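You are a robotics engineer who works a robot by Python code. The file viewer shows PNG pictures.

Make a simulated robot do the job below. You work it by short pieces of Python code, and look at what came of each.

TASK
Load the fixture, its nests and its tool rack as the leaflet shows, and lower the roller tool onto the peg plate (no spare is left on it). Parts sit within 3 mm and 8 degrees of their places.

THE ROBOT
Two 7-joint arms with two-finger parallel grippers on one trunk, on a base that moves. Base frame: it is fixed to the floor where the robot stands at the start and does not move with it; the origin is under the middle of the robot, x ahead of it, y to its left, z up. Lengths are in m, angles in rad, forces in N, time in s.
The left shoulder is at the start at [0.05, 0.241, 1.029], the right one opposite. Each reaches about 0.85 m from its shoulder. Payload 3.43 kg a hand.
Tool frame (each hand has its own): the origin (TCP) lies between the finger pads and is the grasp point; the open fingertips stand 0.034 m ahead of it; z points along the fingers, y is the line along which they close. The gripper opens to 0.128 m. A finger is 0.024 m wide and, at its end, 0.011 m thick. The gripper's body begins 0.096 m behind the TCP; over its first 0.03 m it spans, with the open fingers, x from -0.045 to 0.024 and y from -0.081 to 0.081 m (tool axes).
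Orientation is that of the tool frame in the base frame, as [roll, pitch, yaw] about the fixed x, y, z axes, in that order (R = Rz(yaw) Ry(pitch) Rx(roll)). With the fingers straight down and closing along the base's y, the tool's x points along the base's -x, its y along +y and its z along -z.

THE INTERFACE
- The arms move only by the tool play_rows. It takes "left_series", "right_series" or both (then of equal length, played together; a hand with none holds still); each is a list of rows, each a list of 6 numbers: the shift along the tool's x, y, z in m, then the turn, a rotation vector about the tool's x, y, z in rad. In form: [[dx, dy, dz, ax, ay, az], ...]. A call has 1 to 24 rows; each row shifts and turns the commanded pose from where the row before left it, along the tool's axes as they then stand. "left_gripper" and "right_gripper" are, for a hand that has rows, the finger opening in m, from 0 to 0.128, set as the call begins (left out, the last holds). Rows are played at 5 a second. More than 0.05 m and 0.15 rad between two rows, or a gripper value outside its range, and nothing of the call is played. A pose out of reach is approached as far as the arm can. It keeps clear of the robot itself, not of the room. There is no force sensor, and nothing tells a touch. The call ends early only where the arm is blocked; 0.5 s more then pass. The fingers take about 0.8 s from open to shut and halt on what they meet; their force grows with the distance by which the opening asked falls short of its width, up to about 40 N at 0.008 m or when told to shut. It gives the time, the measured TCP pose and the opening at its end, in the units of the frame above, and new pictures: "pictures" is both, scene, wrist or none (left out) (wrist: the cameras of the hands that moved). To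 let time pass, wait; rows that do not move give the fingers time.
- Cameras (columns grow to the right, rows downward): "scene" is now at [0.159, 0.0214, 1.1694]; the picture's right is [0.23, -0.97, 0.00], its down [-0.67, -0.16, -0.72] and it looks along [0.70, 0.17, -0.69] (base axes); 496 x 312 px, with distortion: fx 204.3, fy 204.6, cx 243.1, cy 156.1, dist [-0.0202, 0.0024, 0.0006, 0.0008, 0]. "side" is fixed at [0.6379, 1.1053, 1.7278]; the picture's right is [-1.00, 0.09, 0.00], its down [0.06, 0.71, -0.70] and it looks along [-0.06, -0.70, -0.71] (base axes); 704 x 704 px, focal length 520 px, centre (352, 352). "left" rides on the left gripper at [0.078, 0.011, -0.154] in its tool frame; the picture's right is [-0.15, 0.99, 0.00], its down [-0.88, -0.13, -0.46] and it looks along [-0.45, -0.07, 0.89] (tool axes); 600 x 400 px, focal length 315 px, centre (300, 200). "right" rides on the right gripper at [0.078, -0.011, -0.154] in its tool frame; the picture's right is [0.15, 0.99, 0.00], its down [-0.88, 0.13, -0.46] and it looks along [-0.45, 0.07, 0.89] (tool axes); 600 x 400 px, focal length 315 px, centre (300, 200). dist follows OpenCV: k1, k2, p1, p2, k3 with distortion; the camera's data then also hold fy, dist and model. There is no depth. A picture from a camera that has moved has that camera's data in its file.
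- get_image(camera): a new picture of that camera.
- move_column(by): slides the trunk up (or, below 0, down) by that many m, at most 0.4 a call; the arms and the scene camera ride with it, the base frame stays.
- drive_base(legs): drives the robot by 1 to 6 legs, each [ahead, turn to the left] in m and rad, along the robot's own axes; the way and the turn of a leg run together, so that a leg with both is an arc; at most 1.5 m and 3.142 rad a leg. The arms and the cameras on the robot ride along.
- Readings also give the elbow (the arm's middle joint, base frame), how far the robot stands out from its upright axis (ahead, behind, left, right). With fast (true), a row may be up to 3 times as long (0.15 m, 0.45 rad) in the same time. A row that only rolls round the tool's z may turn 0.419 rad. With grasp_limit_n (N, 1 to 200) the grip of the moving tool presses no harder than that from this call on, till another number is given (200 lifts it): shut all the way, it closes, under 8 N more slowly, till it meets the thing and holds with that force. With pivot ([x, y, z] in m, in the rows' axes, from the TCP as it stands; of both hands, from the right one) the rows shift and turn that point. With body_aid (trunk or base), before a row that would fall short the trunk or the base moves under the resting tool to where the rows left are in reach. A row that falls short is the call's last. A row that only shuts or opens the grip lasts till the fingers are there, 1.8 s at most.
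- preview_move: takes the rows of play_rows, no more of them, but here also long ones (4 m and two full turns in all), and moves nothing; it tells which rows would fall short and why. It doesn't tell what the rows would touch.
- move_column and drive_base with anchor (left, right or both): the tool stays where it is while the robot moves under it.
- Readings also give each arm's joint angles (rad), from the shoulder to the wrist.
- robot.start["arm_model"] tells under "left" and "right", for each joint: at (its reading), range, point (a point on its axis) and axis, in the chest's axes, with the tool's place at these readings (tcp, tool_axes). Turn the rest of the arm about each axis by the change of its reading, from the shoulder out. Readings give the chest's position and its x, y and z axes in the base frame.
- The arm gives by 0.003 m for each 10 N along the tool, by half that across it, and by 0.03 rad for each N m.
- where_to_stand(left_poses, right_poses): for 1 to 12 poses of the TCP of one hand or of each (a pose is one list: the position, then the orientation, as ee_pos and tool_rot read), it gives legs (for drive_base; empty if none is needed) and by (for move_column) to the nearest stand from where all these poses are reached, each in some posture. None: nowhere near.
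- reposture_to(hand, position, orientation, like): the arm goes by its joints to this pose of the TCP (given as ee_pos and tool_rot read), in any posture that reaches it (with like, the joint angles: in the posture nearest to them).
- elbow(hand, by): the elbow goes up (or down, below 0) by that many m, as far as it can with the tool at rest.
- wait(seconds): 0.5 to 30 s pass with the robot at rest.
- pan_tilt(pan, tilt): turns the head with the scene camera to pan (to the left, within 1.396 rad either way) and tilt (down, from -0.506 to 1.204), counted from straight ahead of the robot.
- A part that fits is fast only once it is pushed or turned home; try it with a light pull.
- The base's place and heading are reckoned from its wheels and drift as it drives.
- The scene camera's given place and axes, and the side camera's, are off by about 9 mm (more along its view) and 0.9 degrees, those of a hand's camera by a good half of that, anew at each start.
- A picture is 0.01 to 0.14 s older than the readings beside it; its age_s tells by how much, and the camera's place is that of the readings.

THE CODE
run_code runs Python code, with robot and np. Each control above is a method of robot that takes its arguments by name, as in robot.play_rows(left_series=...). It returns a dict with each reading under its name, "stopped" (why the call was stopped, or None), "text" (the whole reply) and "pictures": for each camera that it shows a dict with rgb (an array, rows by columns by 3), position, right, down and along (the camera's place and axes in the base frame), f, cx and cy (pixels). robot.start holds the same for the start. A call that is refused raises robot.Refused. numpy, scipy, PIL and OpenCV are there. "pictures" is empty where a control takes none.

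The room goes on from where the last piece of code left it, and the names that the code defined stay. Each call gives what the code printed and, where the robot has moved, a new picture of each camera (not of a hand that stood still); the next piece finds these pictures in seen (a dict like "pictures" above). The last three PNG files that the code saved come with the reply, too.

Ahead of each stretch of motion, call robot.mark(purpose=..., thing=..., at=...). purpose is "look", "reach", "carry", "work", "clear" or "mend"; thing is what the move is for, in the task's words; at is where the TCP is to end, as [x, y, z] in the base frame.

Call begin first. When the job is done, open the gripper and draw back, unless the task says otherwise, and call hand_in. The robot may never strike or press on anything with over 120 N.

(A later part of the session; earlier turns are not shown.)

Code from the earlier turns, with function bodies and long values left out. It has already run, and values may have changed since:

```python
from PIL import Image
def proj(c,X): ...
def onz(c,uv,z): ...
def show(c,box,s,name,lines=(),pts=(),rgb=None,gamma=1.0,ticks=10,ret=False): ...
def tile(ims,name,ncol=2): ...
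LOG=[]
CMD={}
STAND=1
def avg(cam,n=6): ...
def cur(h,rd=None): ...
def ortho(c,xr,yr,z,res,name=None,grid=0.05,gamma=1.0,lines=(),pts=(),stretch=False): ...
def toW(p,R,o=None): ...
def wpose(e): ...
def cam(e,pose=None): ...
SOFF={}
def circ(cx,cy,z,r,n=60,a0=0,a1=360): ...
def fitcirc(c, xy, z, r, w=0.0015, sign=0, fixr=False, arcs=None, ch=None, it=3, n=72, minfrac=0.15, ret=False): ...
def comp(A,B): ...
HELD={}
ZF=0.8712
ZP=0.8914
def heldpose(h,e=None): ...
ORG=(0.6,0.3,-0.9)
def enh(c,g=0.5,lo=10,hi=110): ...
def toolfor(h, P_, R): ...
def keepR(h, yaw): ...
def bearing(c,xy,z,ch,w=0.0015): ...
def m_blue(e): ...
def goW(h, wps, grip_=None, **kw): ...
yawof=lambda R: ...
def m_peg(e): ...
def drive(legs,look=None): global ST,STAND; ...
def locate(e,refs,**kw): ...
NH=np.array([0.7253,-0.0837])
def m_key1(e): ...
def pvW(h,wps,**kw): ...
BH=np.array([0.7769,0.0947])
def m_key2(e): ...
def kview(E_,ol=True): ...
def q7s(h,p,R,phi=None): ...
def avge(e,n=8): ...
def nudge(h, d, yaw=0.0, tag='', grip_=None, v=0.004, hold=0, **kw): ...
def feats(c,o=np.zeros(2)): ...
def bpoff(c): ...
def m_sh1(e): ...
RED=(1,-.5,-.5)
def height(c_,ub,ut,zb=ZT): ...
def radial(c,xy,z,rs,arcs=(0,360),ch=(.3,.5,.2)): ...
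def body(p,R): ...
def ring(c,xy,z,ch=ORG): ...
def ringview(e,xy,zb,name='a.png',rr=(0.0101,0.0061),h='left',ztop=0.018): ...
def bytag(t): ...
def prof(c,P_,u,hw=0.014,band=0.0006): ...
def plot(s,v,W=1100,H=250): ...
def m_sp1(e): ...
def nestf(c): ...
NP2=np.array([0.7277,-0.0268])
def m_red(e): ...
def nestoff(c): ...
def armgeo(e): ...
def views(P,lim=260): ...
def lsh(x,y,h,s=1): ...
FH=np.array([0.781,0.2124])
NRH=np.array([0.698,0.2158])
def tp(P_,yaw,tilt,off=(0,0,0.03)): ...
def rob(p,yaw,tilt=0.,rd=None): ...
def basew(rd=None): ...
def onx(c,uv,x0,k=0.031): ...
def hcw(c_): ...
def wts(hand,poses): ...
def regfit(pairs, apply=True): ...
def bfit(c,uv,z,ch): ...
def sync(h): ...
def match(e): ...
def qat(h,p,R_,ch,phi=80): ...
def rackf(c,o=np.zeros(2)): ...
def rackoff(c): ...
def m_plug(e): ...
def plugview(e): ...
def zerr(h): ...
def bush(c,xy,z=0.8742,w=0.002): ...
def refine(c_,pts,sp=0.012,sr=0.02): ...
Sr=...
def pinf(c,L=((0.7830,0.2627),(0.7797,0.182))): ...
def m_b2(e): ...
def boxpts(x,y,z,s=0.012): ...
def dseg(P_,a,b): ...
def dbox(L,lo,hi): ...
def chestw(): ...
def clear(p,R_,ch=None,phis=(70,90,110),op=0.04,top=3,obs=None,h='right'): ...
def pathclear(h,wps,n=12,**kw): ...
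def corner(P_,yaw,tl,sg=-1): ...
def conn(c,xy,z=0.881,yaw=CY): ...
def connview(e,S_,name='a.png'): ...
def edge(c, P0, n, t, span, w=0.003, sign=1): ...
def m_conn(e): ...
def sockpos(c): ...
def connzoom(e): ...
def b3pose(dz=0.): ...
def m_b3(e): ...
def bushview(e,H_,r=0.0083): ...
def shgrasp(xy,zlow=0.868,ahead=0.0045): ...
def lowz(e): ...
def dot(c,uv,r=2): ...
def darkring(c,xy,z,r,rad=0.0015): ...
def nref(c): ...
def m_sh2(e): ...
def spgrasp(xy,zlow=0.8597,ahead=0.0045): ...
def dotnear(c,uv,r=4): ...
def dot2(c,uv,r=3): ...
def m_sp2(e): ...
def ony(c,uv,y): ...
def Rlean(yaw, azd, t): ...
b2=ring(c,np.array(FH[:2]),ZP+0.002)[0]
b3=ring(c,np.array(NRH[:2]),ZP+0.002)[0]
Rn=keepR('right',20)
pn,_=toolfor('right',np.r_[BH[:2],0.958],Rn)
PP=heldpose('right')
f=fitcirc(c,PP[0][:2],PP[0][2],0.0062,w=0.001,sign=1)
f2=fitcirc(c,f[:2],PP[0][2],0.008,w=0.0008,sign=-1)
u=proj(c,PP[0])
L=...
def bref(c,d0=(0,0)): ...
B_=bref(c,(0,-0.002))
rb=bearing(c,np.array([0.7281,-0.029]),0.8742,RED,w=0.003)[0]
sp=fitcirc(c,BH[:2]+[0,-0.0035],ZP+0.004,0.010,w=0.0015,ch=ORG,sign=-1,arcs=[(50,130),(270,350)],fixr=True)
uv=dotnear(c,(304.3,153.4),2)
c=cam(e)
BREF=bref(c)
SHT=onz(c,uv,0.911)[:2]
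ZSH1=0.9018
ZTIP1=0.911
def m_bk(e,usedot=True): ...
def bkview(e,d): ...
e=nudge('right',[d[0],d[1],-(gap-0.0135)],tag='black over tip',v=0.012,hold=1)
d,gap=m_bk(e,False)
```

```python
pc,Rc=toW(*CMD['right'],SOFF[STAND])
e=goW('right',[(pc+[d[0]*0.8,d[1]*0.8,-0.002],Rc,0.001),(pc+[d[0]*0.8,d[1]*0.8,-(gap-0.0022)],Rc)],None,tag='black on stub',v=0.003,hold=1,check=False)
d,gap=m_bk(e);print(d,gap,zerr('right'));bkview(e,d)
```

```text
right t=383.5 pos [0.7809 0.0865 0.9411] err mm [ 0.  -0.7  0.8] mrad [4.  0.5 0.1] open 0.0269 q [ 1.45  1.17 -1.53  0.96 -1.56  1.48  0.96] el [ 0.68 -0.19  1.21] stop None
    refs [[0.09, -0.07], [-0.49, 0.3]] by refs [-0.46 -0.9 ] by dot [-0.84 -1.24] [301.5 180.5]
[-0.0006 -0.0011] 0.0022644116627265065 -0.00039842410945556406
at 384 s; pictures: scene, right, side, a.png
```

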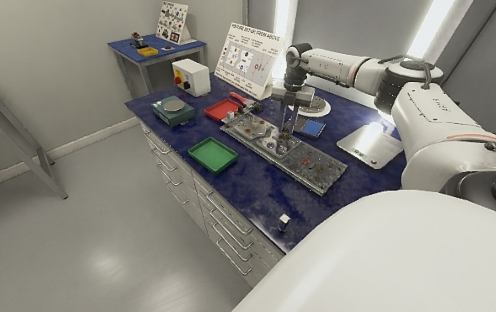

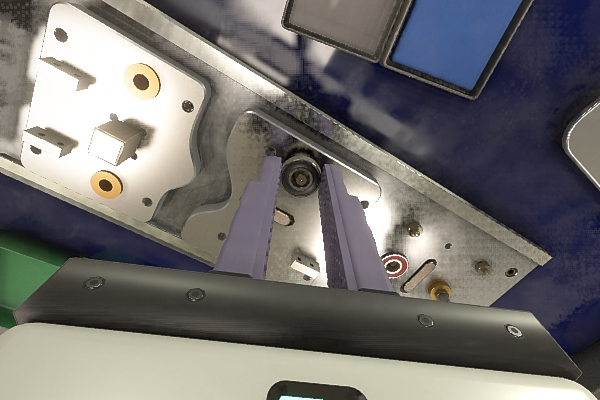

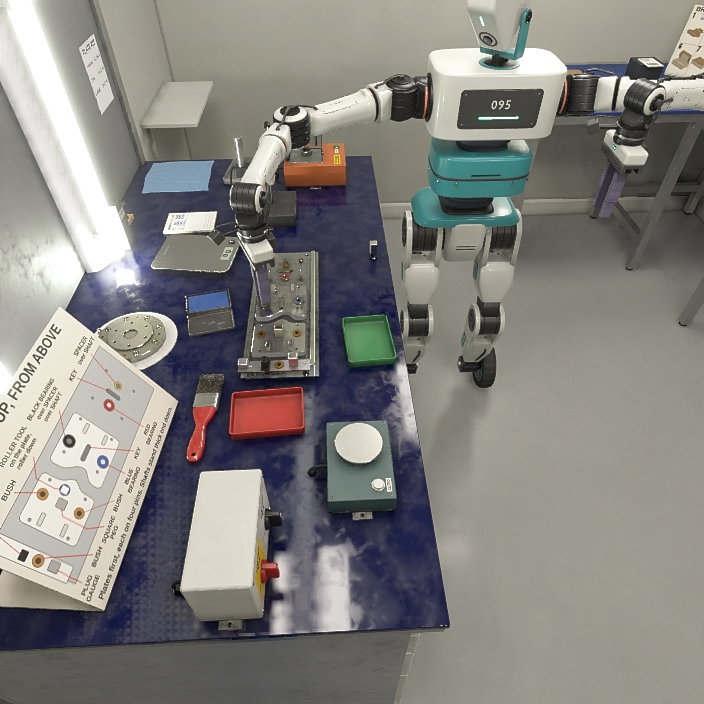

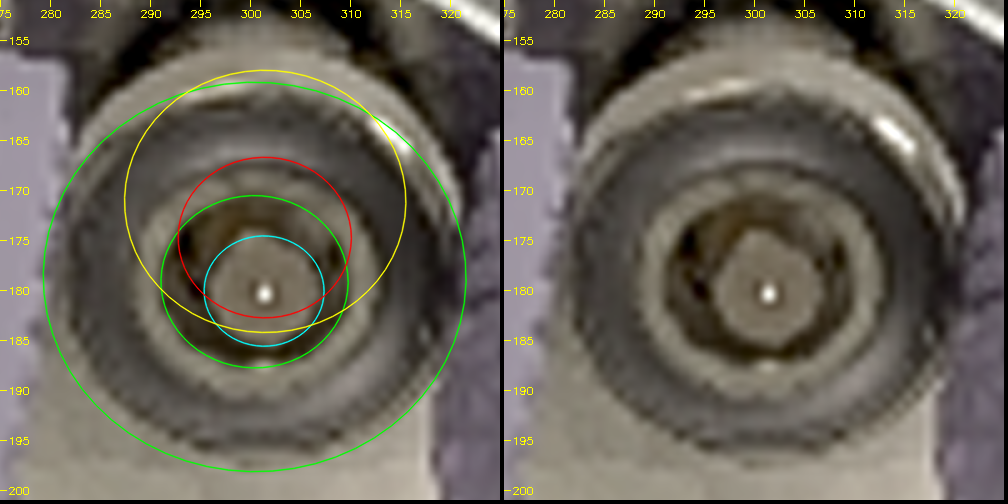

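```python
e=nudge('right',[d[0]*0.85,d[1]*0.85,-0.0007],tag='black fine',v=0.001,hold=1)
d,gap=m_bk(e);print(d,gap,zerr('right'));bkview(e,d)
```

```text
right t=384.4 pos [0.7798 0.0867 0.9396] err mm [-0.4 -0.3 -0.4] mrad [2.5 2.  1.1] open 0.0269 q [ 1.44  1.18 -1.53  0.97 -1.56  1.48  0.96] el [ 0.68 -0.2   1.2 ] stop None
    refs [[-0.09, -0.08], [-0.46, 0.27]] by refs [-0.02  0.08] by dot [-0.43  0.25] [299.8 180.1]
[-0.0002  0.0002] 0.0005087645227377369 -0.001198424109455587
at 384 s; pictures: scene, side, a.png
```

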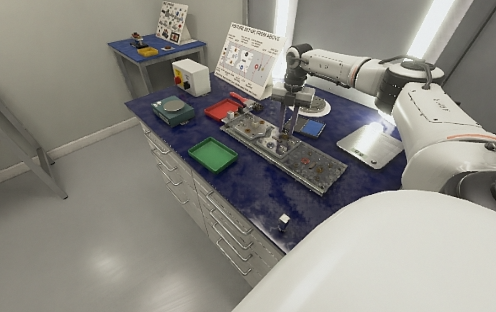

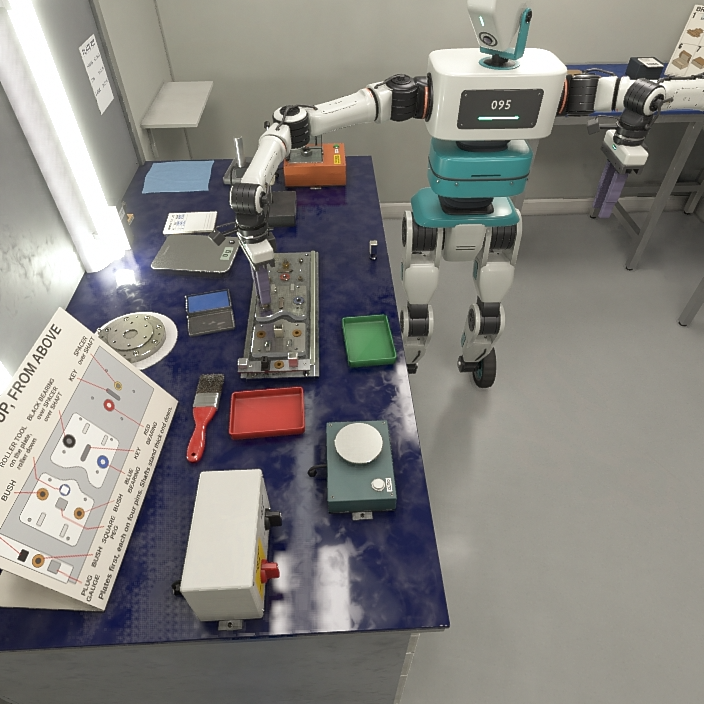

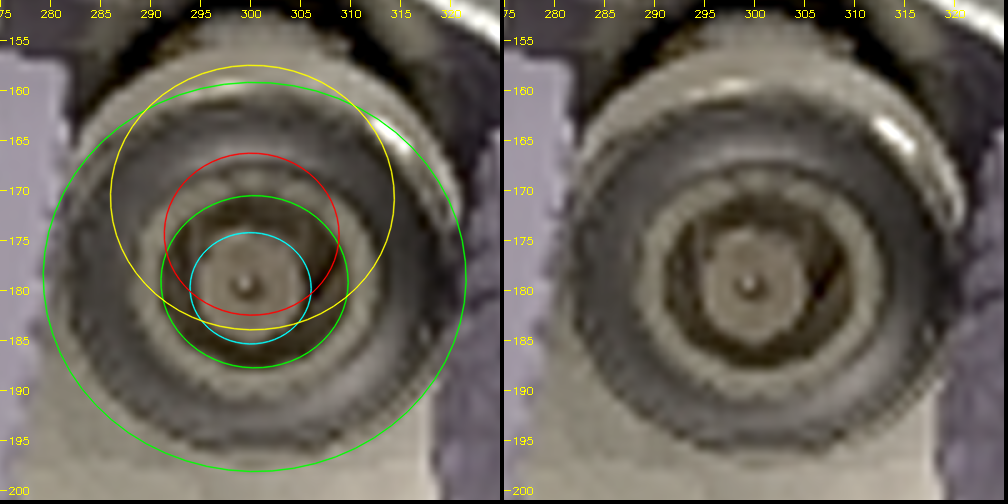

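```python
z0=zerr('right')
e=nudge('right',[-0.0001,0.0002,-0.003],tag='black down',v=0.001,hold=1)
d,gap=m_bk(e);print(d,gap,zerr('right')-z0);bkview(e,d)
```

```text
right t=385.9 pos [0.7797 0.0865 0.9397] err mm [-0.3 -0.7  2.6] mrad [ 7.3 -0.9 -0.3] open 0.0269 q [ 1.44  1.18 -1.53  0.98 -1.56  1.47  0.97] el [ 0.68 -0.2   1.2 ] stop None
    refs [[0.23, 0.04], [-0.16, 0.53]] by refs [0.44 0.09] by dot [-0.56  0.46] [299.4 180.2]
[-0.0001  0.0003] 0.0003523341977701433 0.0030999999999999917
at 386 s; pictures: scene, side, a.png
```

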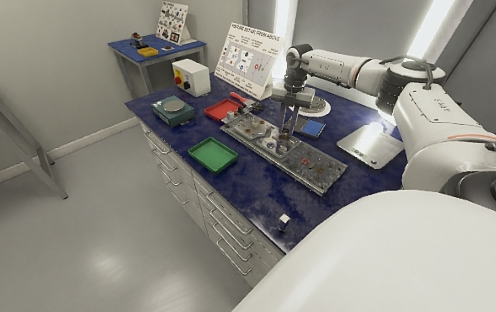

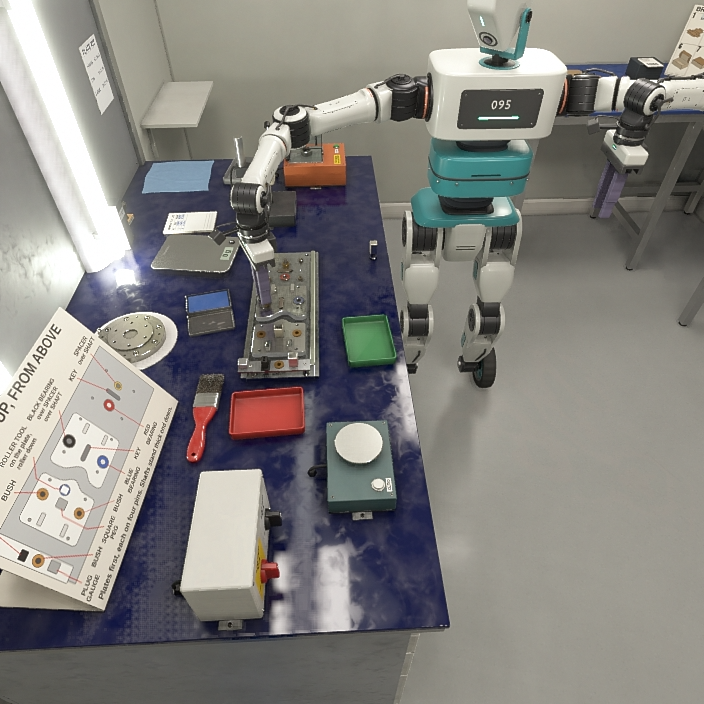

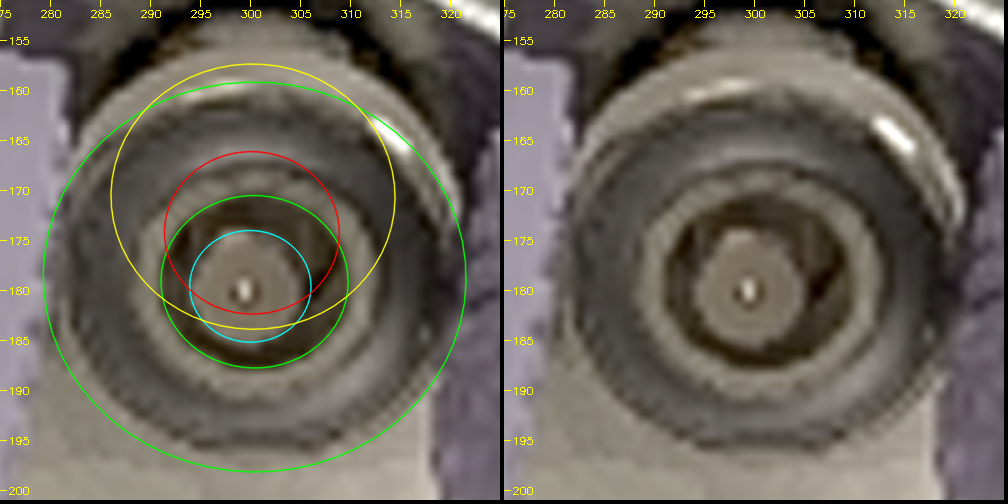

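```python
robot.mark(purpose='mend',thing='black bearing caught on the shaft shoulder',at=[float(x) for x in cur('right')[0]-[0,0,0.006]])
pc,Rc=toW(*CMD['right'],SOFF[STAND])
e=goW('right',[(pc+[0,0,0.0036],Rc,0.0002),(pc+[-0.0004,0.0005,0.0040],Rc)],None,tag='black lifted',v=0.002,hold=1,check=False)
d,gap=m_bk(e);print(d,gap,zerr('right'));bkview(e,d)
```

```text
right t=387.2 pos [0.7807 0.086  0.9426] err mm [ 1.1 -1.5  0.9] mrad [1.6 0.4 0.7] open 0.0269 q [ 1.44  1.18 -1.53  0.96 -1.56  1.48  0.96] el [ 0.68 -0.2   1.2 ] stop None
    refs [[0.15, 0.25], [-0.44, 0.66]] by refs [-0.91  0.21] by dot [-0.59  0.41] [299.5 178.8]
[-0.0007  0.0003] 0.0027176087246423286 0.0008015758905444148
at 387 s; pictures: scene, side, a.png
```

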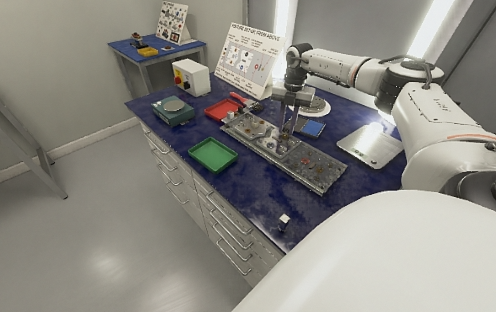

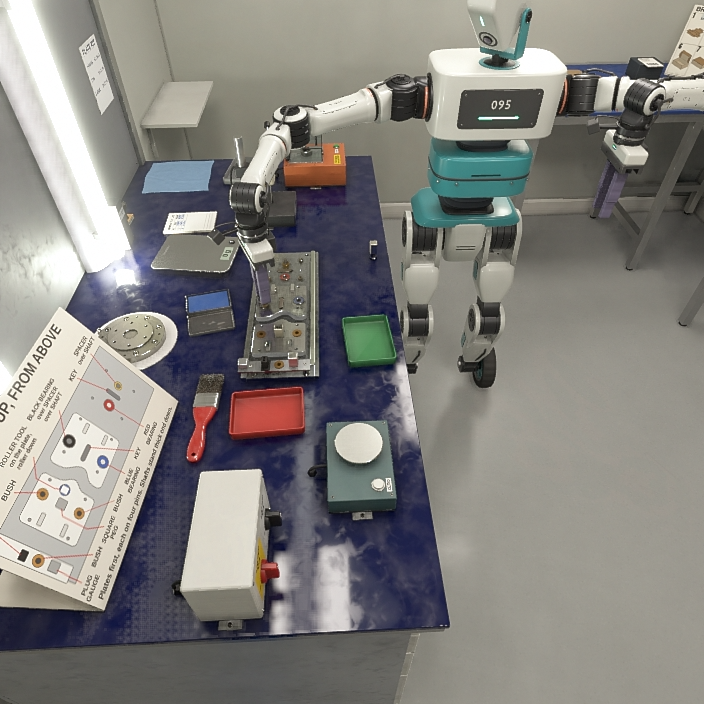

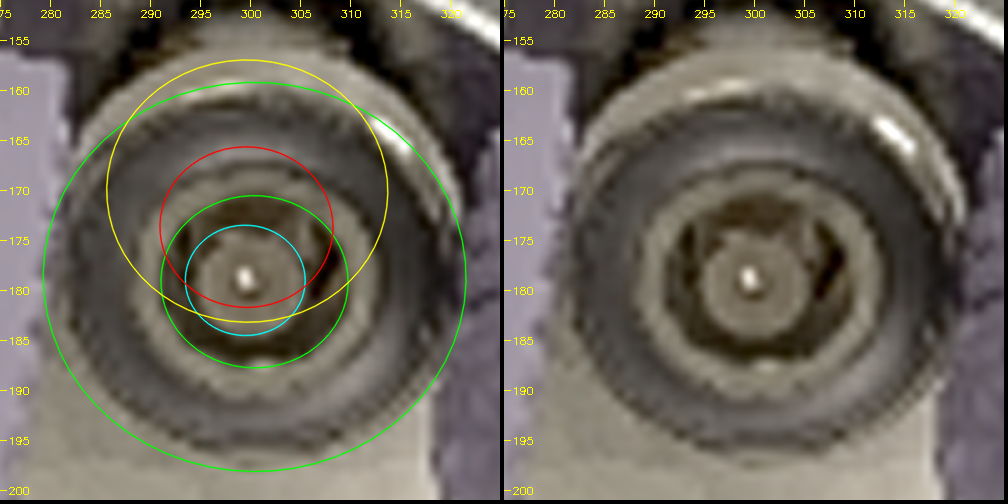

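```python
e=nudge('right',[-0.0001,0.0,-0.0011],tag='black fine 2',v=0.001,hold=1)
d,gap=m_bk(e);print(d,gap,zerr('right'));bkview(e,d)
```

```text
right t=388.1 pos [0.7793 0.0858 0.9411] err mm [-0.1 -1.8  0.7] mrad [1.9 1.2 0.6] open 0.0269 q [ 1.44  1.18 -1.53  0.97 -1.56  1.48  0.96] el [ 0.68 -0.2   1.21] stop None
    refs [[-0.45, -0.04], [-1.16, 0.3]] by refs [-0.12  0.58] by dot [0.02 0.73] [299.5 178.5]
[-0.      0.0007] 0.0016663014204827409 0.00040157589054445886
at 388 s; pictures: scene, side, a.png
```

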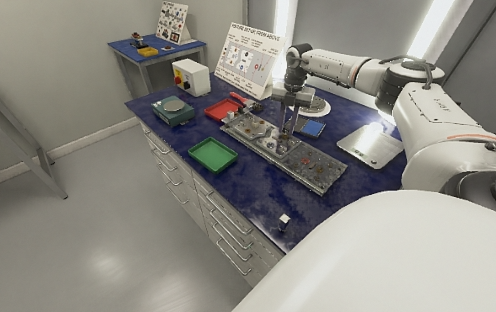

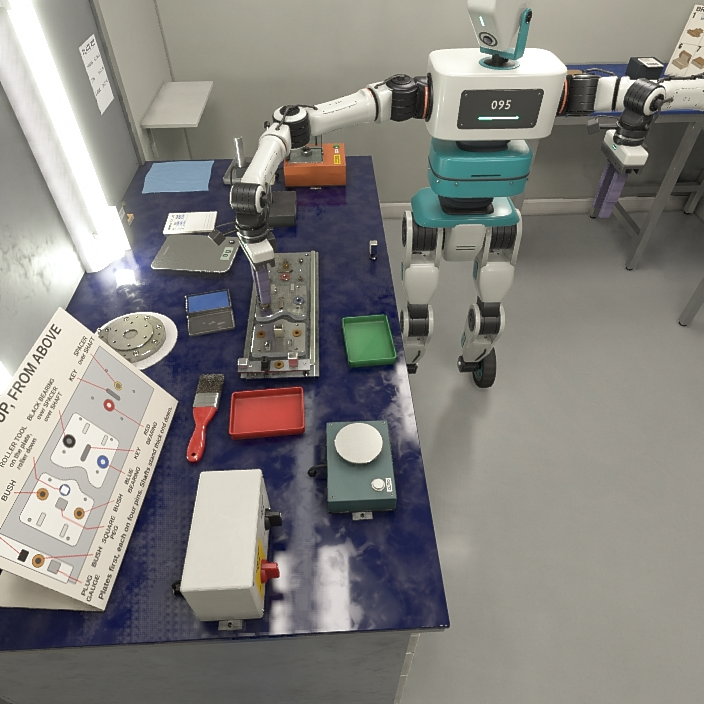

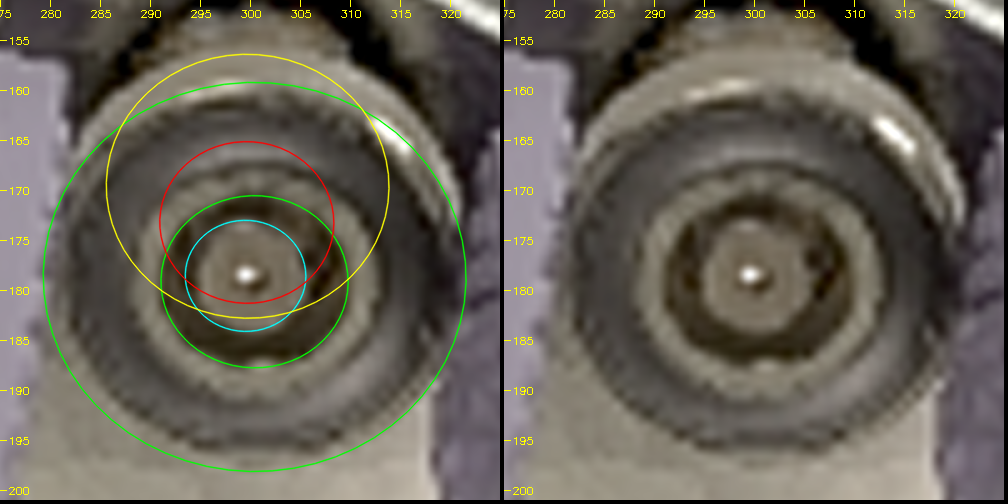

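```python
e=nudge('right',[0.0001,0.0003,-0.0006],tag='black fine 3',v=0.001,hold=1)
d,gap=m_bk(e);print(d,gap,zerr('right'));bkview(e,d)
```

```text
right t=389.0 pos [0.7807 0.0854 0.9404] err mm [ 0.1 -1.9  0.9] mrad [1.9 1.3 1.1] open 0.0269 q [ 1.44  1.18 -1.53  0.97 -1.56  1.48  0.96] el [ 0.68 -0.2   1.2 ] stop None
    refs [[0.02, -0.05], [-0.45, 0.27]] by refs [ 0.68 -0.16] by dot [ 0.5  -0.39] [301.3 178.9]
[ 0.0006 -0.0003] 0.0012748807904584547 0.00030157589054446987
at 389 s; pictures: scene, side, a.png
```

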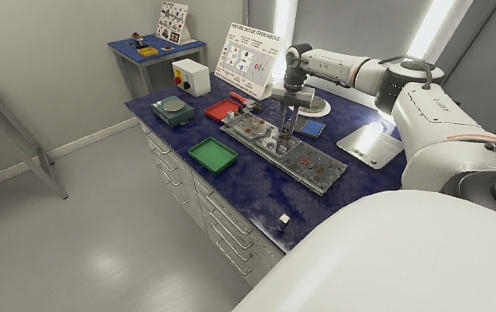

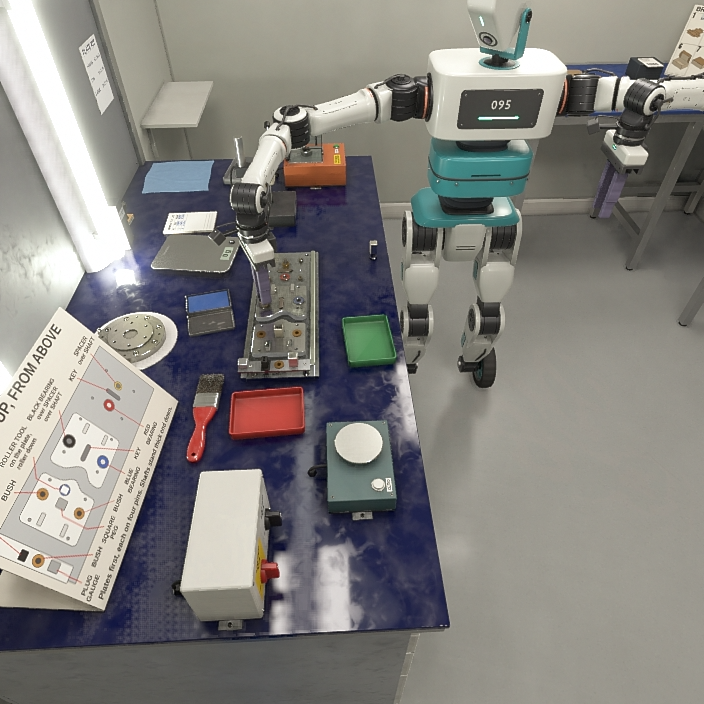

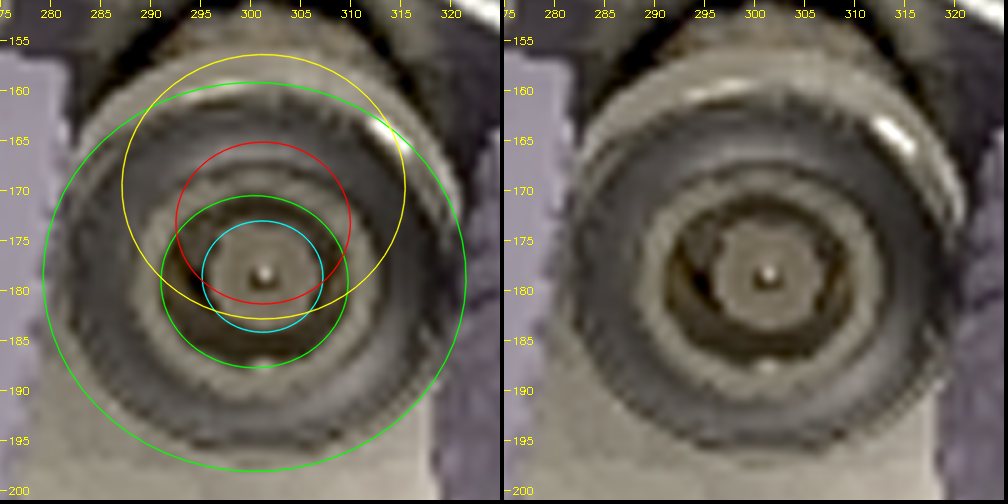

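```python
e=nudge('right',[0.0004,-0.0002,-0.0004],tag='black fine 4',v=0.001,hold=1)
d,gap=m_bk(e);print(d,gap,zerr('right'));bkview(e,d)
```

```text
right t=389.7 pos [0.7824 0.0861 0.9399] err mm [ 1.6 -1.4  0.6] mrad [2.7 2.4 0.5] open 0.0269 q [ 1.44  1.18 -1.53  0.96 -1.56  1.47  0.96] el [ 0.68 -0.2   1.2 ] stop None
    refs [[0.8, -0.04], [-0.07, 0.41]] by refs [-0.98  0.09] by dot [-1.   -0.43] [300.3 181.1]
[-0.001  -0.0002] 0.00068405400596383 0.00020157589054436986
at 390 s; pictures: scene, side, a.png
```

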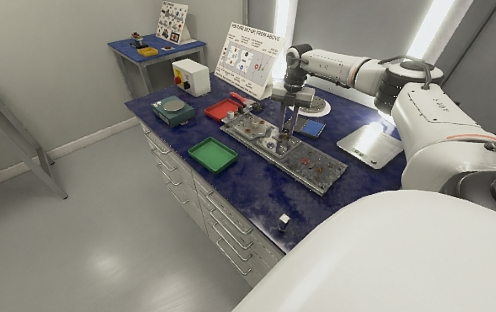

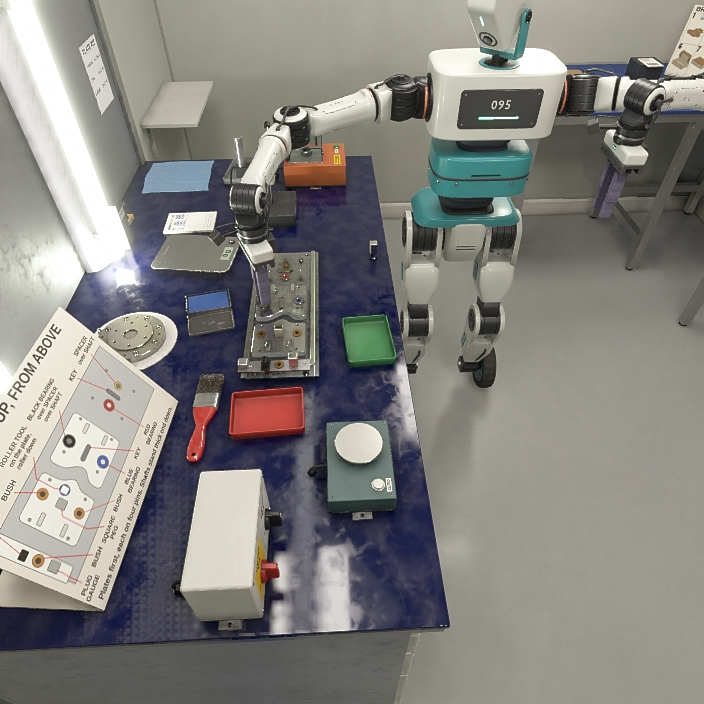

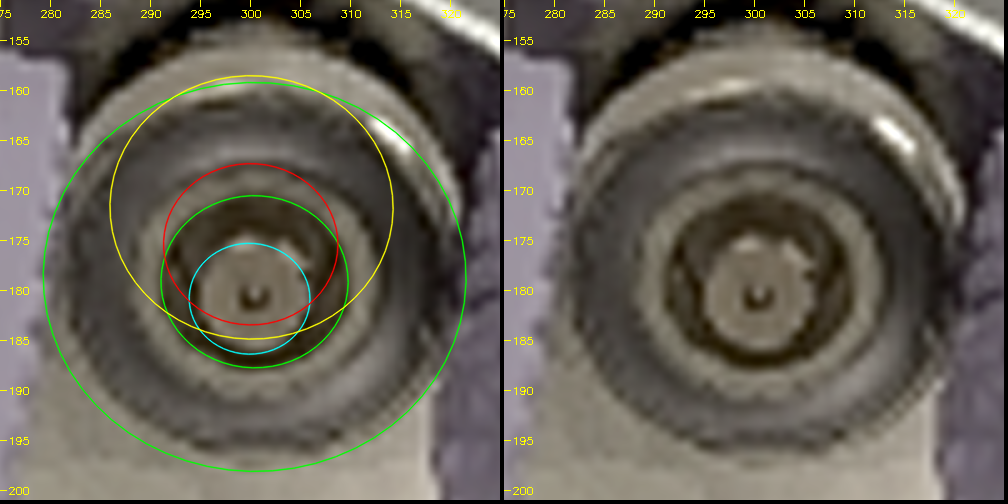

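```python
e=nudge('right',[-0.0005,0.0,-0.0017],tag='black light',v=0.001,hold=1)
d,gap=m_bk(e);print(d,gap,zerr('right'));bkview(e,d)
```

```text
right t=390.8 pos [0.7802 0.0879 0.938 ] err mm [ 0.8 -0.3  0.5] mrad [2.4 1.2 0. ] open 0.0269 q [ 1.44  1.17 -1.53  0.96 -1.56  1.47  0.96] el [ 0.68 -0.2   1.21] stop None
    refs [[-0.18, 0.01], [-0.95, 0.43]] by refs [-0.44 -0.49] by dot [-0.2  -0.16] [300.5 181.1]
[-0.0003 -0.0003] -0.0011700576606170632 1.5758905443918891e-06
at 391 s; pictures: scene, side, a.png
```

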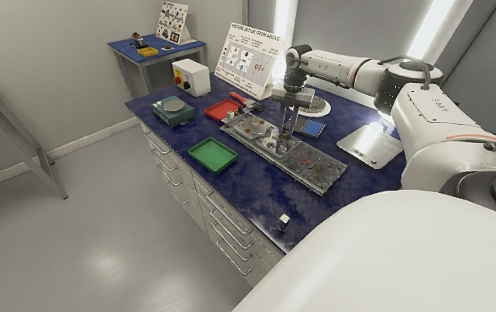

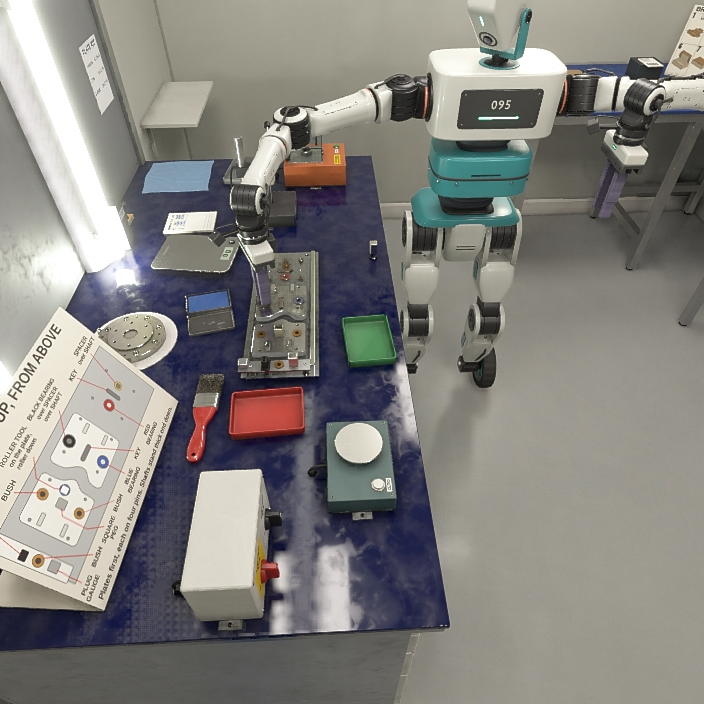

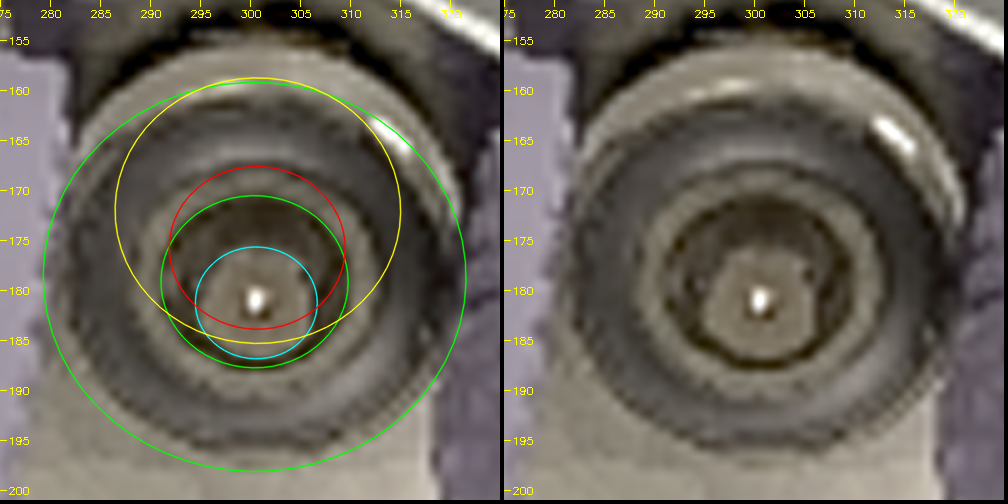

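```python
robot.mark(purpose='carry',thing='black bearing down the shaft onto the spacer',at=[float(x) for x in cur('right')[0]-[0,0,0.0055]])
z0=zerr('right')
e=nudge('right',[-0.0002,-0.0003,-0.0062],tag='black down 2',v=0.002,hold=1)
d,gap=m_bk(e);print(d,gap,zerr('right')-z0,'bottom above plate',gap+ZSH1-ZP);bkview(e,d)
```

```text
right t=392.3 pos [0.7803 0.087  0.9355] err mm [ 0.5 -1.5  4. ] mrad [ 3.  -0.8 -0.1] open 0.0269 q [ 1.43  1.17 -1.53  0.96 -1.56  1.46  0.96] el [ 0.68 -0.2   1.2 ] stop None
    refs [[-0.19, -0.81], [-0.54, -0.43]] by refs [ 0.16 -0.46] by dot [0.27 0.29] [300.2 181.9]
[ 0.0002 -0.0001] -0.0039012953736388134 0.0037000000000000366 bottom above plate 0.0064987046263612624
at 392 s; pictures: scene, side, a.png
```

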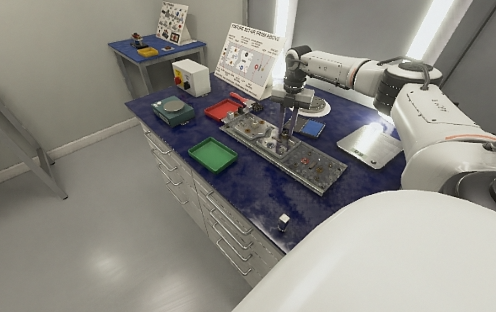

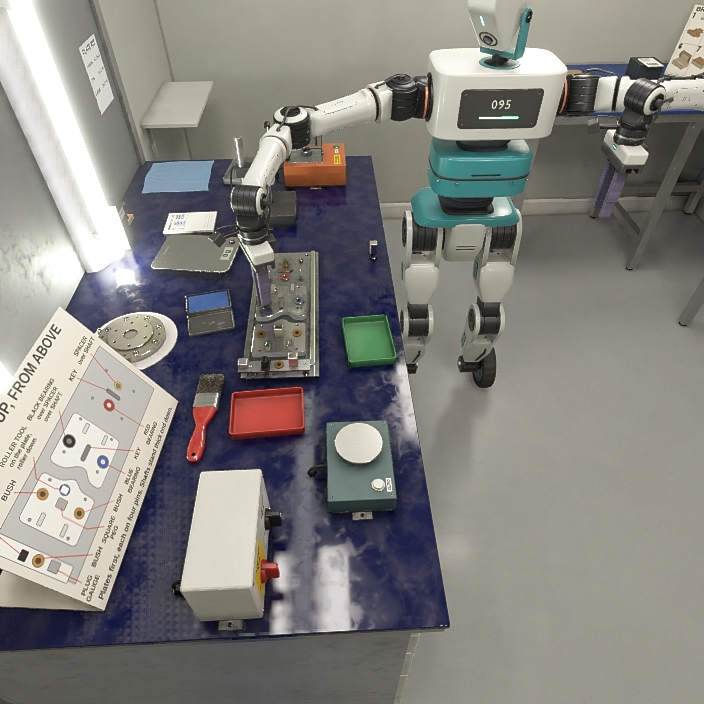

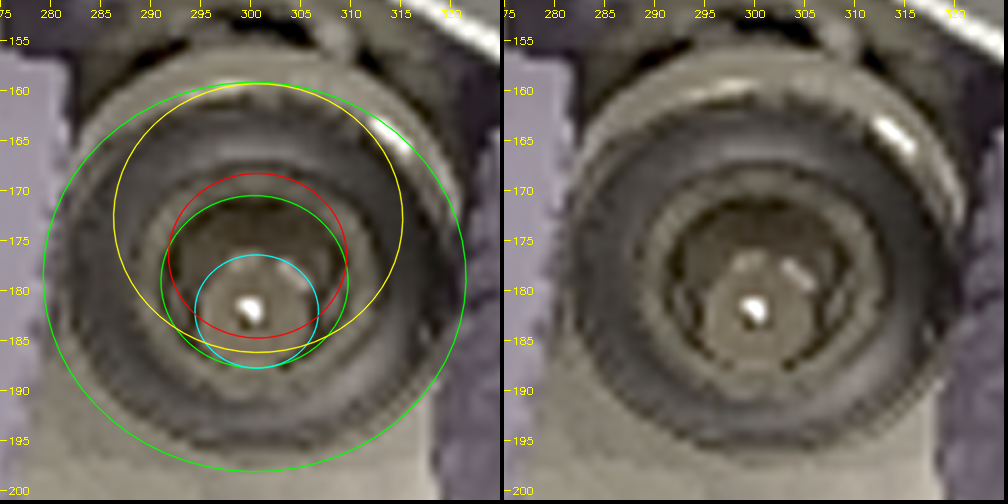

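```python
robot.mark(purpose='clear',thing='black bearing',at=[float(x) for x in cur('right')[0]+[0,0,0.06]])
e=nudge('right',[0,0,0.003],tag='black released',grip_=0.037,v=0.001,hold=1)
c=avge(e,10);o=bref(c)-BREF;xy=SHT+o.mean(0);print(o*1000,xy)
uv=dot2(c,proj(c,np.r_[xy,ZTIP1]),3);T_=onz(c,uv,ZTIP1)[:2];print('dot',uv,(T_-xy)*1000)
for z_ in (0.9034,0.9059):
    f=fitcirc(c,xy,z_,0.008,w=0.0012,sign=-1);f3=fitcirc(c,f[:2],z_,0.0124,w=0.0008,sign=1);print(z_,(f[:2]-xy)*1000,f[2],(f3[:2]-xy)*1000,f3[2])
u=proj(c,np.r_[xy,0.9034]);L=[(proj(c,circ(*xy,z_,r_)),col) for z_,r_,col in [(ZTIP1,0.004,(0,255,255)),(0.9034,0.014,(0,255,0)),(0.9034,0.0062,(0,255,0)),(0.9059,0.014,(255,0,0))]]
tile([show(enh(c,0.7,5,220),(u[0]-27,u[1]-30,u[0]+27,u[1]+24),10,None,ticks=5,lines=L_) for L_ in (L,[])],'a.png')
```

```text
right t=394.1 pos [0.7792 0.0871 0.933 ] err mm [-1.1 -0.2 -1. ] mrad [ 4.4 -1.2  9. ] open 0.0371 q [ 1.43  1.18 -1.53  0.98 -1.56  1.46  0.96] el [ 0.68 -0.2   1.2 ] stop None
[[ 0.1419  0.2585]
 [-0.095   0.5337]] [0.7775 0.0967]
dot [301.5709 180.6813] [0.3975 0.8346]
0.9034 [-1.3156  0.0201] 0.008160172938286048 [-1.2277 -0.0708] 0.012781173821849356
0.9059 [-0.3765  0.5309] 0.008051449917685445 [-0.2917  0.4418] 0.012615816352250361
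at 394 s; pictures: scene, right, side, a.png
```

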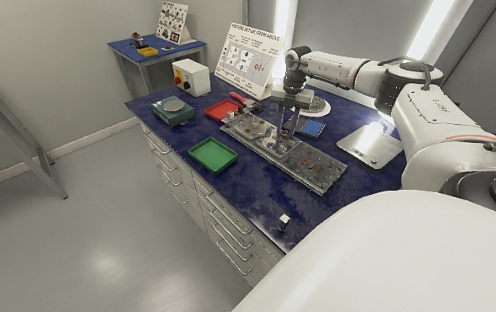

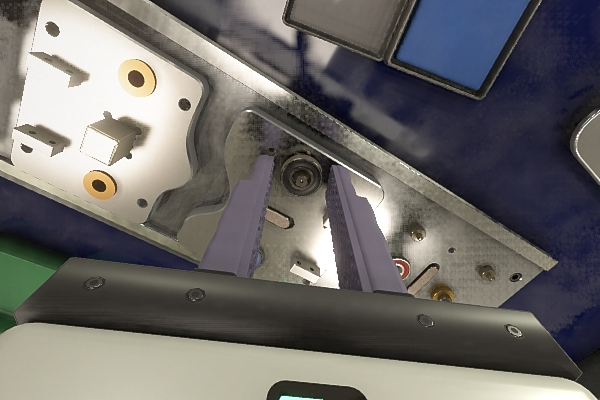

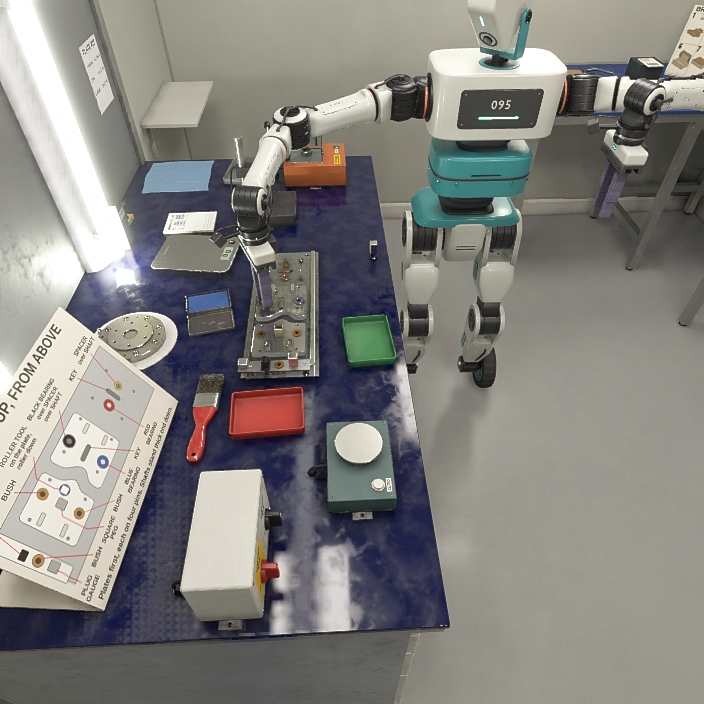

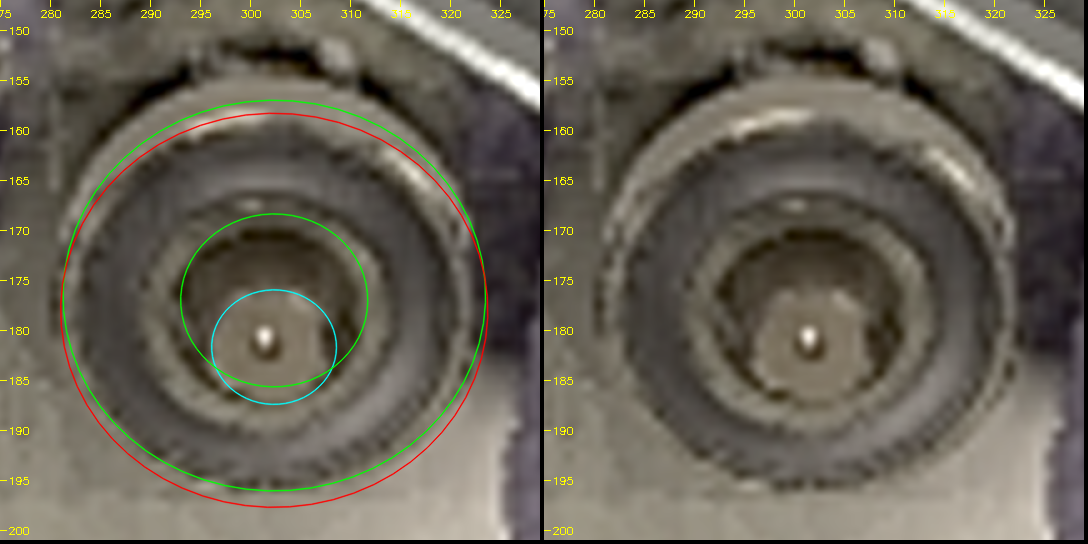

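```python
ims=[]
for t in ('black over shaft','black over tip','black on stub'):
    c_=cam(bytag(t));rb=bearing(c_,np.array([0.7281,-0.027]),0.8742,RED,w=0.003)[0][:2]-[0.7281,-0.027];xy=NH+rb;print(t,rb*1000)
    u=proj(c_,np.r_[xy,0.88]);L=[(proj(c_,circ(*xy,z_,r_)),col) for z_,r_,col in [(ZF,0.01,(0,255,255)),(ZF+0.004,0.01,(0,255,0)),(ZF+0.0195,0.004,(255,0,0))]]
    for L_ in (L,[]): ims.append(show(enh(c_,0.9,5,255),(u[0]-20,u[1]-20,u[0]+20,u[1]+20),11,None,ticks=5,lines=L_))
tile([ims[0],ims[2],ims[4],ims[1],ims[3],ims[5]],'a.png',3)
for P_ in (np.r_[BH[:2],0.895],):
    out=[]
    for e_ in LOG[115:]:
        try:c_=cam(e_)
        except: continue
        d=P_-c_['position'];uv=proj(c_,P_)
        if d@c_['along']>0.05 and 10<uv[0]<590 and 10<uv[1]<270: out.append((e_['id'],e_['tag'],round(float(np.linalg.norm(d)),2),round(float(np.degrees(np.arccos(-d[2]/np.linalg.norm(d)))),0),uv.round().tolist()))
    print(out)
```

```text
black over shaft [-0.168   0.4406]
black over tip [-0.0087  1.5061]
black on stub [-0.3742  0.7356]
[(115, 'spacer1 loosened', 0.22, 29.0, [293.0, 165.0]), (129, 'stand4', 0.45, 44.0, [81.0, 205.0]), (147, 'bush2 over hole', 0.28, 33.0, [448.0, 182.0]), (148, 'bush2 low', 0.26, 36.0, [462.0, 195.0]), (149, 'bush2 fine', 0.26, 37.0, [461.0, 199.0]), (150, 'bush2 fine', 0.26, 37.0, [462.0, 197.0]), (151, 'bush2 in', 0.25, 37.0, [464.0, 199.0]), (152, 'bush2 in 2', 0.25, 38.0, [468.0, 202.0]), (153, 'bush2 released', 0.25, 38.0, [466.0, 201.0]), (170, 'bush3 over hole', 0.31, 42.0, [450.0, 170.0]), (171, 'bush3 low', 0.29, 44.0, [463.0, 160.0]), (172, 'bush3 in', 0.29, 46.0, [473.0, 152.0]), (173, 'bush3 in 2', 0.28, 46.0, [474.0, 152.0]), (174, 'bush3 released', 0.28, 46.0, [473.0, 152.0]), (175, 'clear bush3', 0.42, 26.0, [431.0, 172.0]),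 (177, 'stand6', 0.46, 29.0, [408.0, 70.0]), (211, 'black out', 0.44, 41.0, [21.0, 59.0]), (213, 'stand8', 0.34, 15.0, [319.0, 158.0]), (214, 'black over shaft', 0.27, 18.0, [306.0, 149.0]), (215, 'black over tip', 0.24, 21.0, [303.0, 167.0]), (216, 'black on stub', 0.23, 22.0, [303.0, 172.0]), (217, 'black fine', 0.22, 22.0, [302.0, 172.0]), (218, 'black down', 0.22, 22.0, [303.0, 172.0]), (219, 'black lifted', 0.23, 22.0, [302.0, 172.0]), (220, 'black fine 2', 0.22, 22.0, [302.0, 171.0]), (221, 'black fine 3', 0.22, 22.0, [303.0, 171.0]), (222, 'black fine 4', 0.22, 22.0, [301.0, 174.0]), (223, 'black light', 0.22, 22.0, [303.0, 174.0]), (224, 'black down 2', 0.22, 22.0, [302.0, 174.0]), (225, 'black released', 0.22, 22.0, [305.0, 174.0])]
at 394 s; pictures: a.png
```

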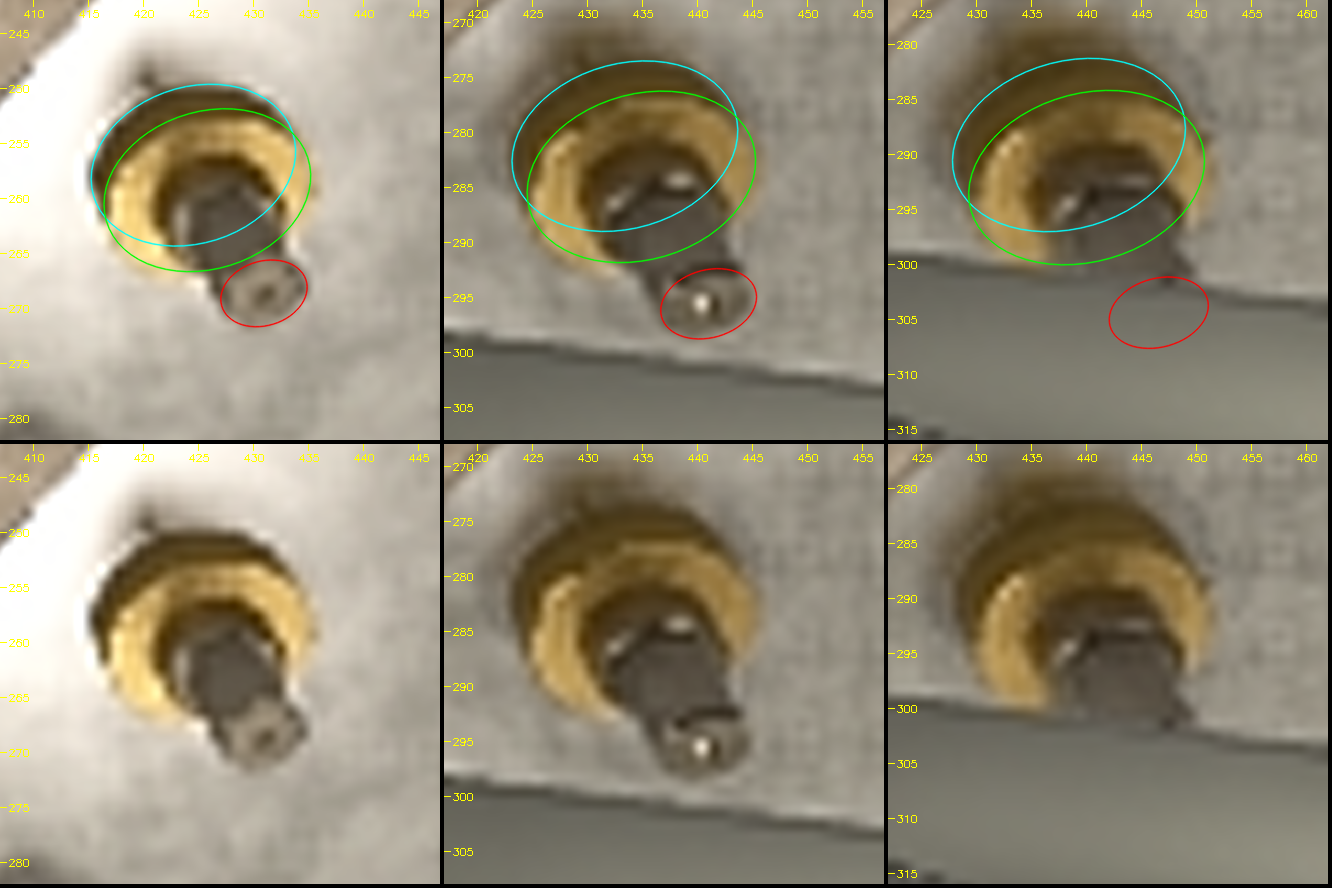

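```python
ims=[]
for t in ('bush2 released','bush3 low','bush3 released'):
    c_=cam(bytag(t))
    # tie to the plate's pin hole next to the shaft
    u=proj(c_,np.r_[BH[:2],0.90]);L=[(proj(c_,circ(*BH[:2],z_,r_)),col) for z_,r_,col in [(ZP,0.01,(0,255,255)),(ZP+0.005,0.01,(0,255,0)),(ZP+0.010,0.006,(255,255,0)),(ZP+0.0195,0.004,(255,0,0))]]
    for L_ in (L,[]): ims.append(show(enh(c_,0.8,5,255),(u[0]-21,u[1]-21,u[0]+21,u[1]+21),10.5,None,ticks=5,lines=L_))
tile([ims[0],ims[2],ims[4],ims[1],ims[3],ims[5]],'a.png',3)
```

```text
at 394 s; pictures: a.png
```

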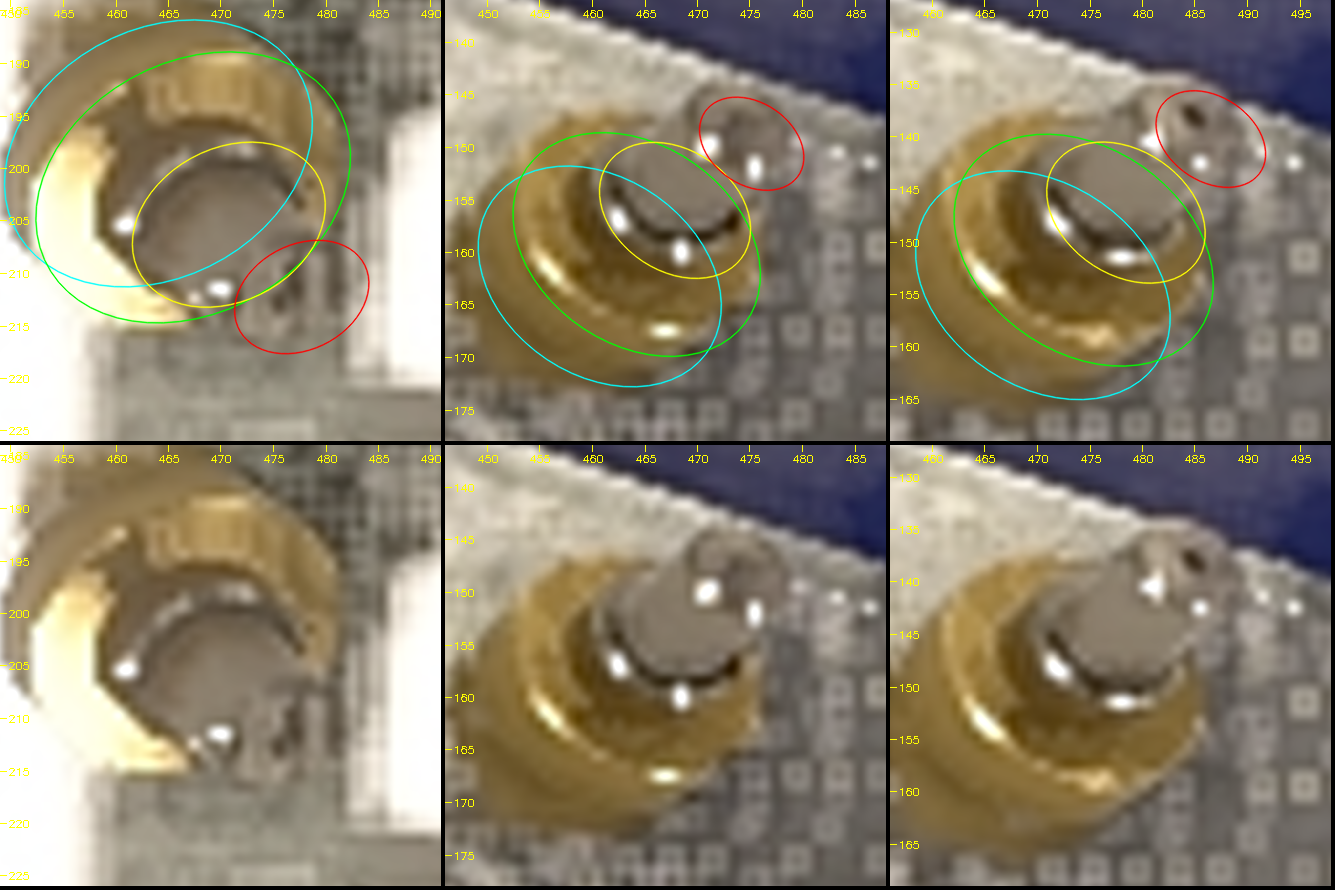

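```python
SL=avg('side',24)
im=show(dict(Sr,rgb=SL['rgb']),(10,425,130,560),8,None,ticks=10);Image.fromarray(im).save('a.png')
vs=views([0.485,-0.115,0.89],lim=260);print(vs[:12])
ims=[]
for v in vs[:6]:
    c_=cam([x for x in LOG if x['id']==v[1]][0]);u=proj(c_,[0.485,-0.115,0.885]);r=int(0.045*315/v[0])
    ims.append(show(enh(c_,0.7,5,220),(u[0]-r,u[1]-r,u[0]+r,u[1]+r),200/r,None,ticks=10))
tile(ims,'b.png',3)
```

```text
[(0.349, 24, 'toward blue bearing', 'right', [132.0, 238.0]), (0.376, 127, 'stand3', 'left', [332.0, 200.0]), (0.377, 65, 'right parked', 'right', [278.0, 204.0]), (0.431, 179, 'stand7', 'right', [174.0, 203.0]), (0.554, 1, 'start', 'right', [232.0, 201.0]), (0.705, 3, 'raised', 'right', [247.0, 166.0]), (0.725, 5, 'stand1', 'right', [140.0, 79.0]), (0.763, 2, 'raised', 'left', [75.0, 159.0])]
at 394 s; pictures: a.png, b.png
```

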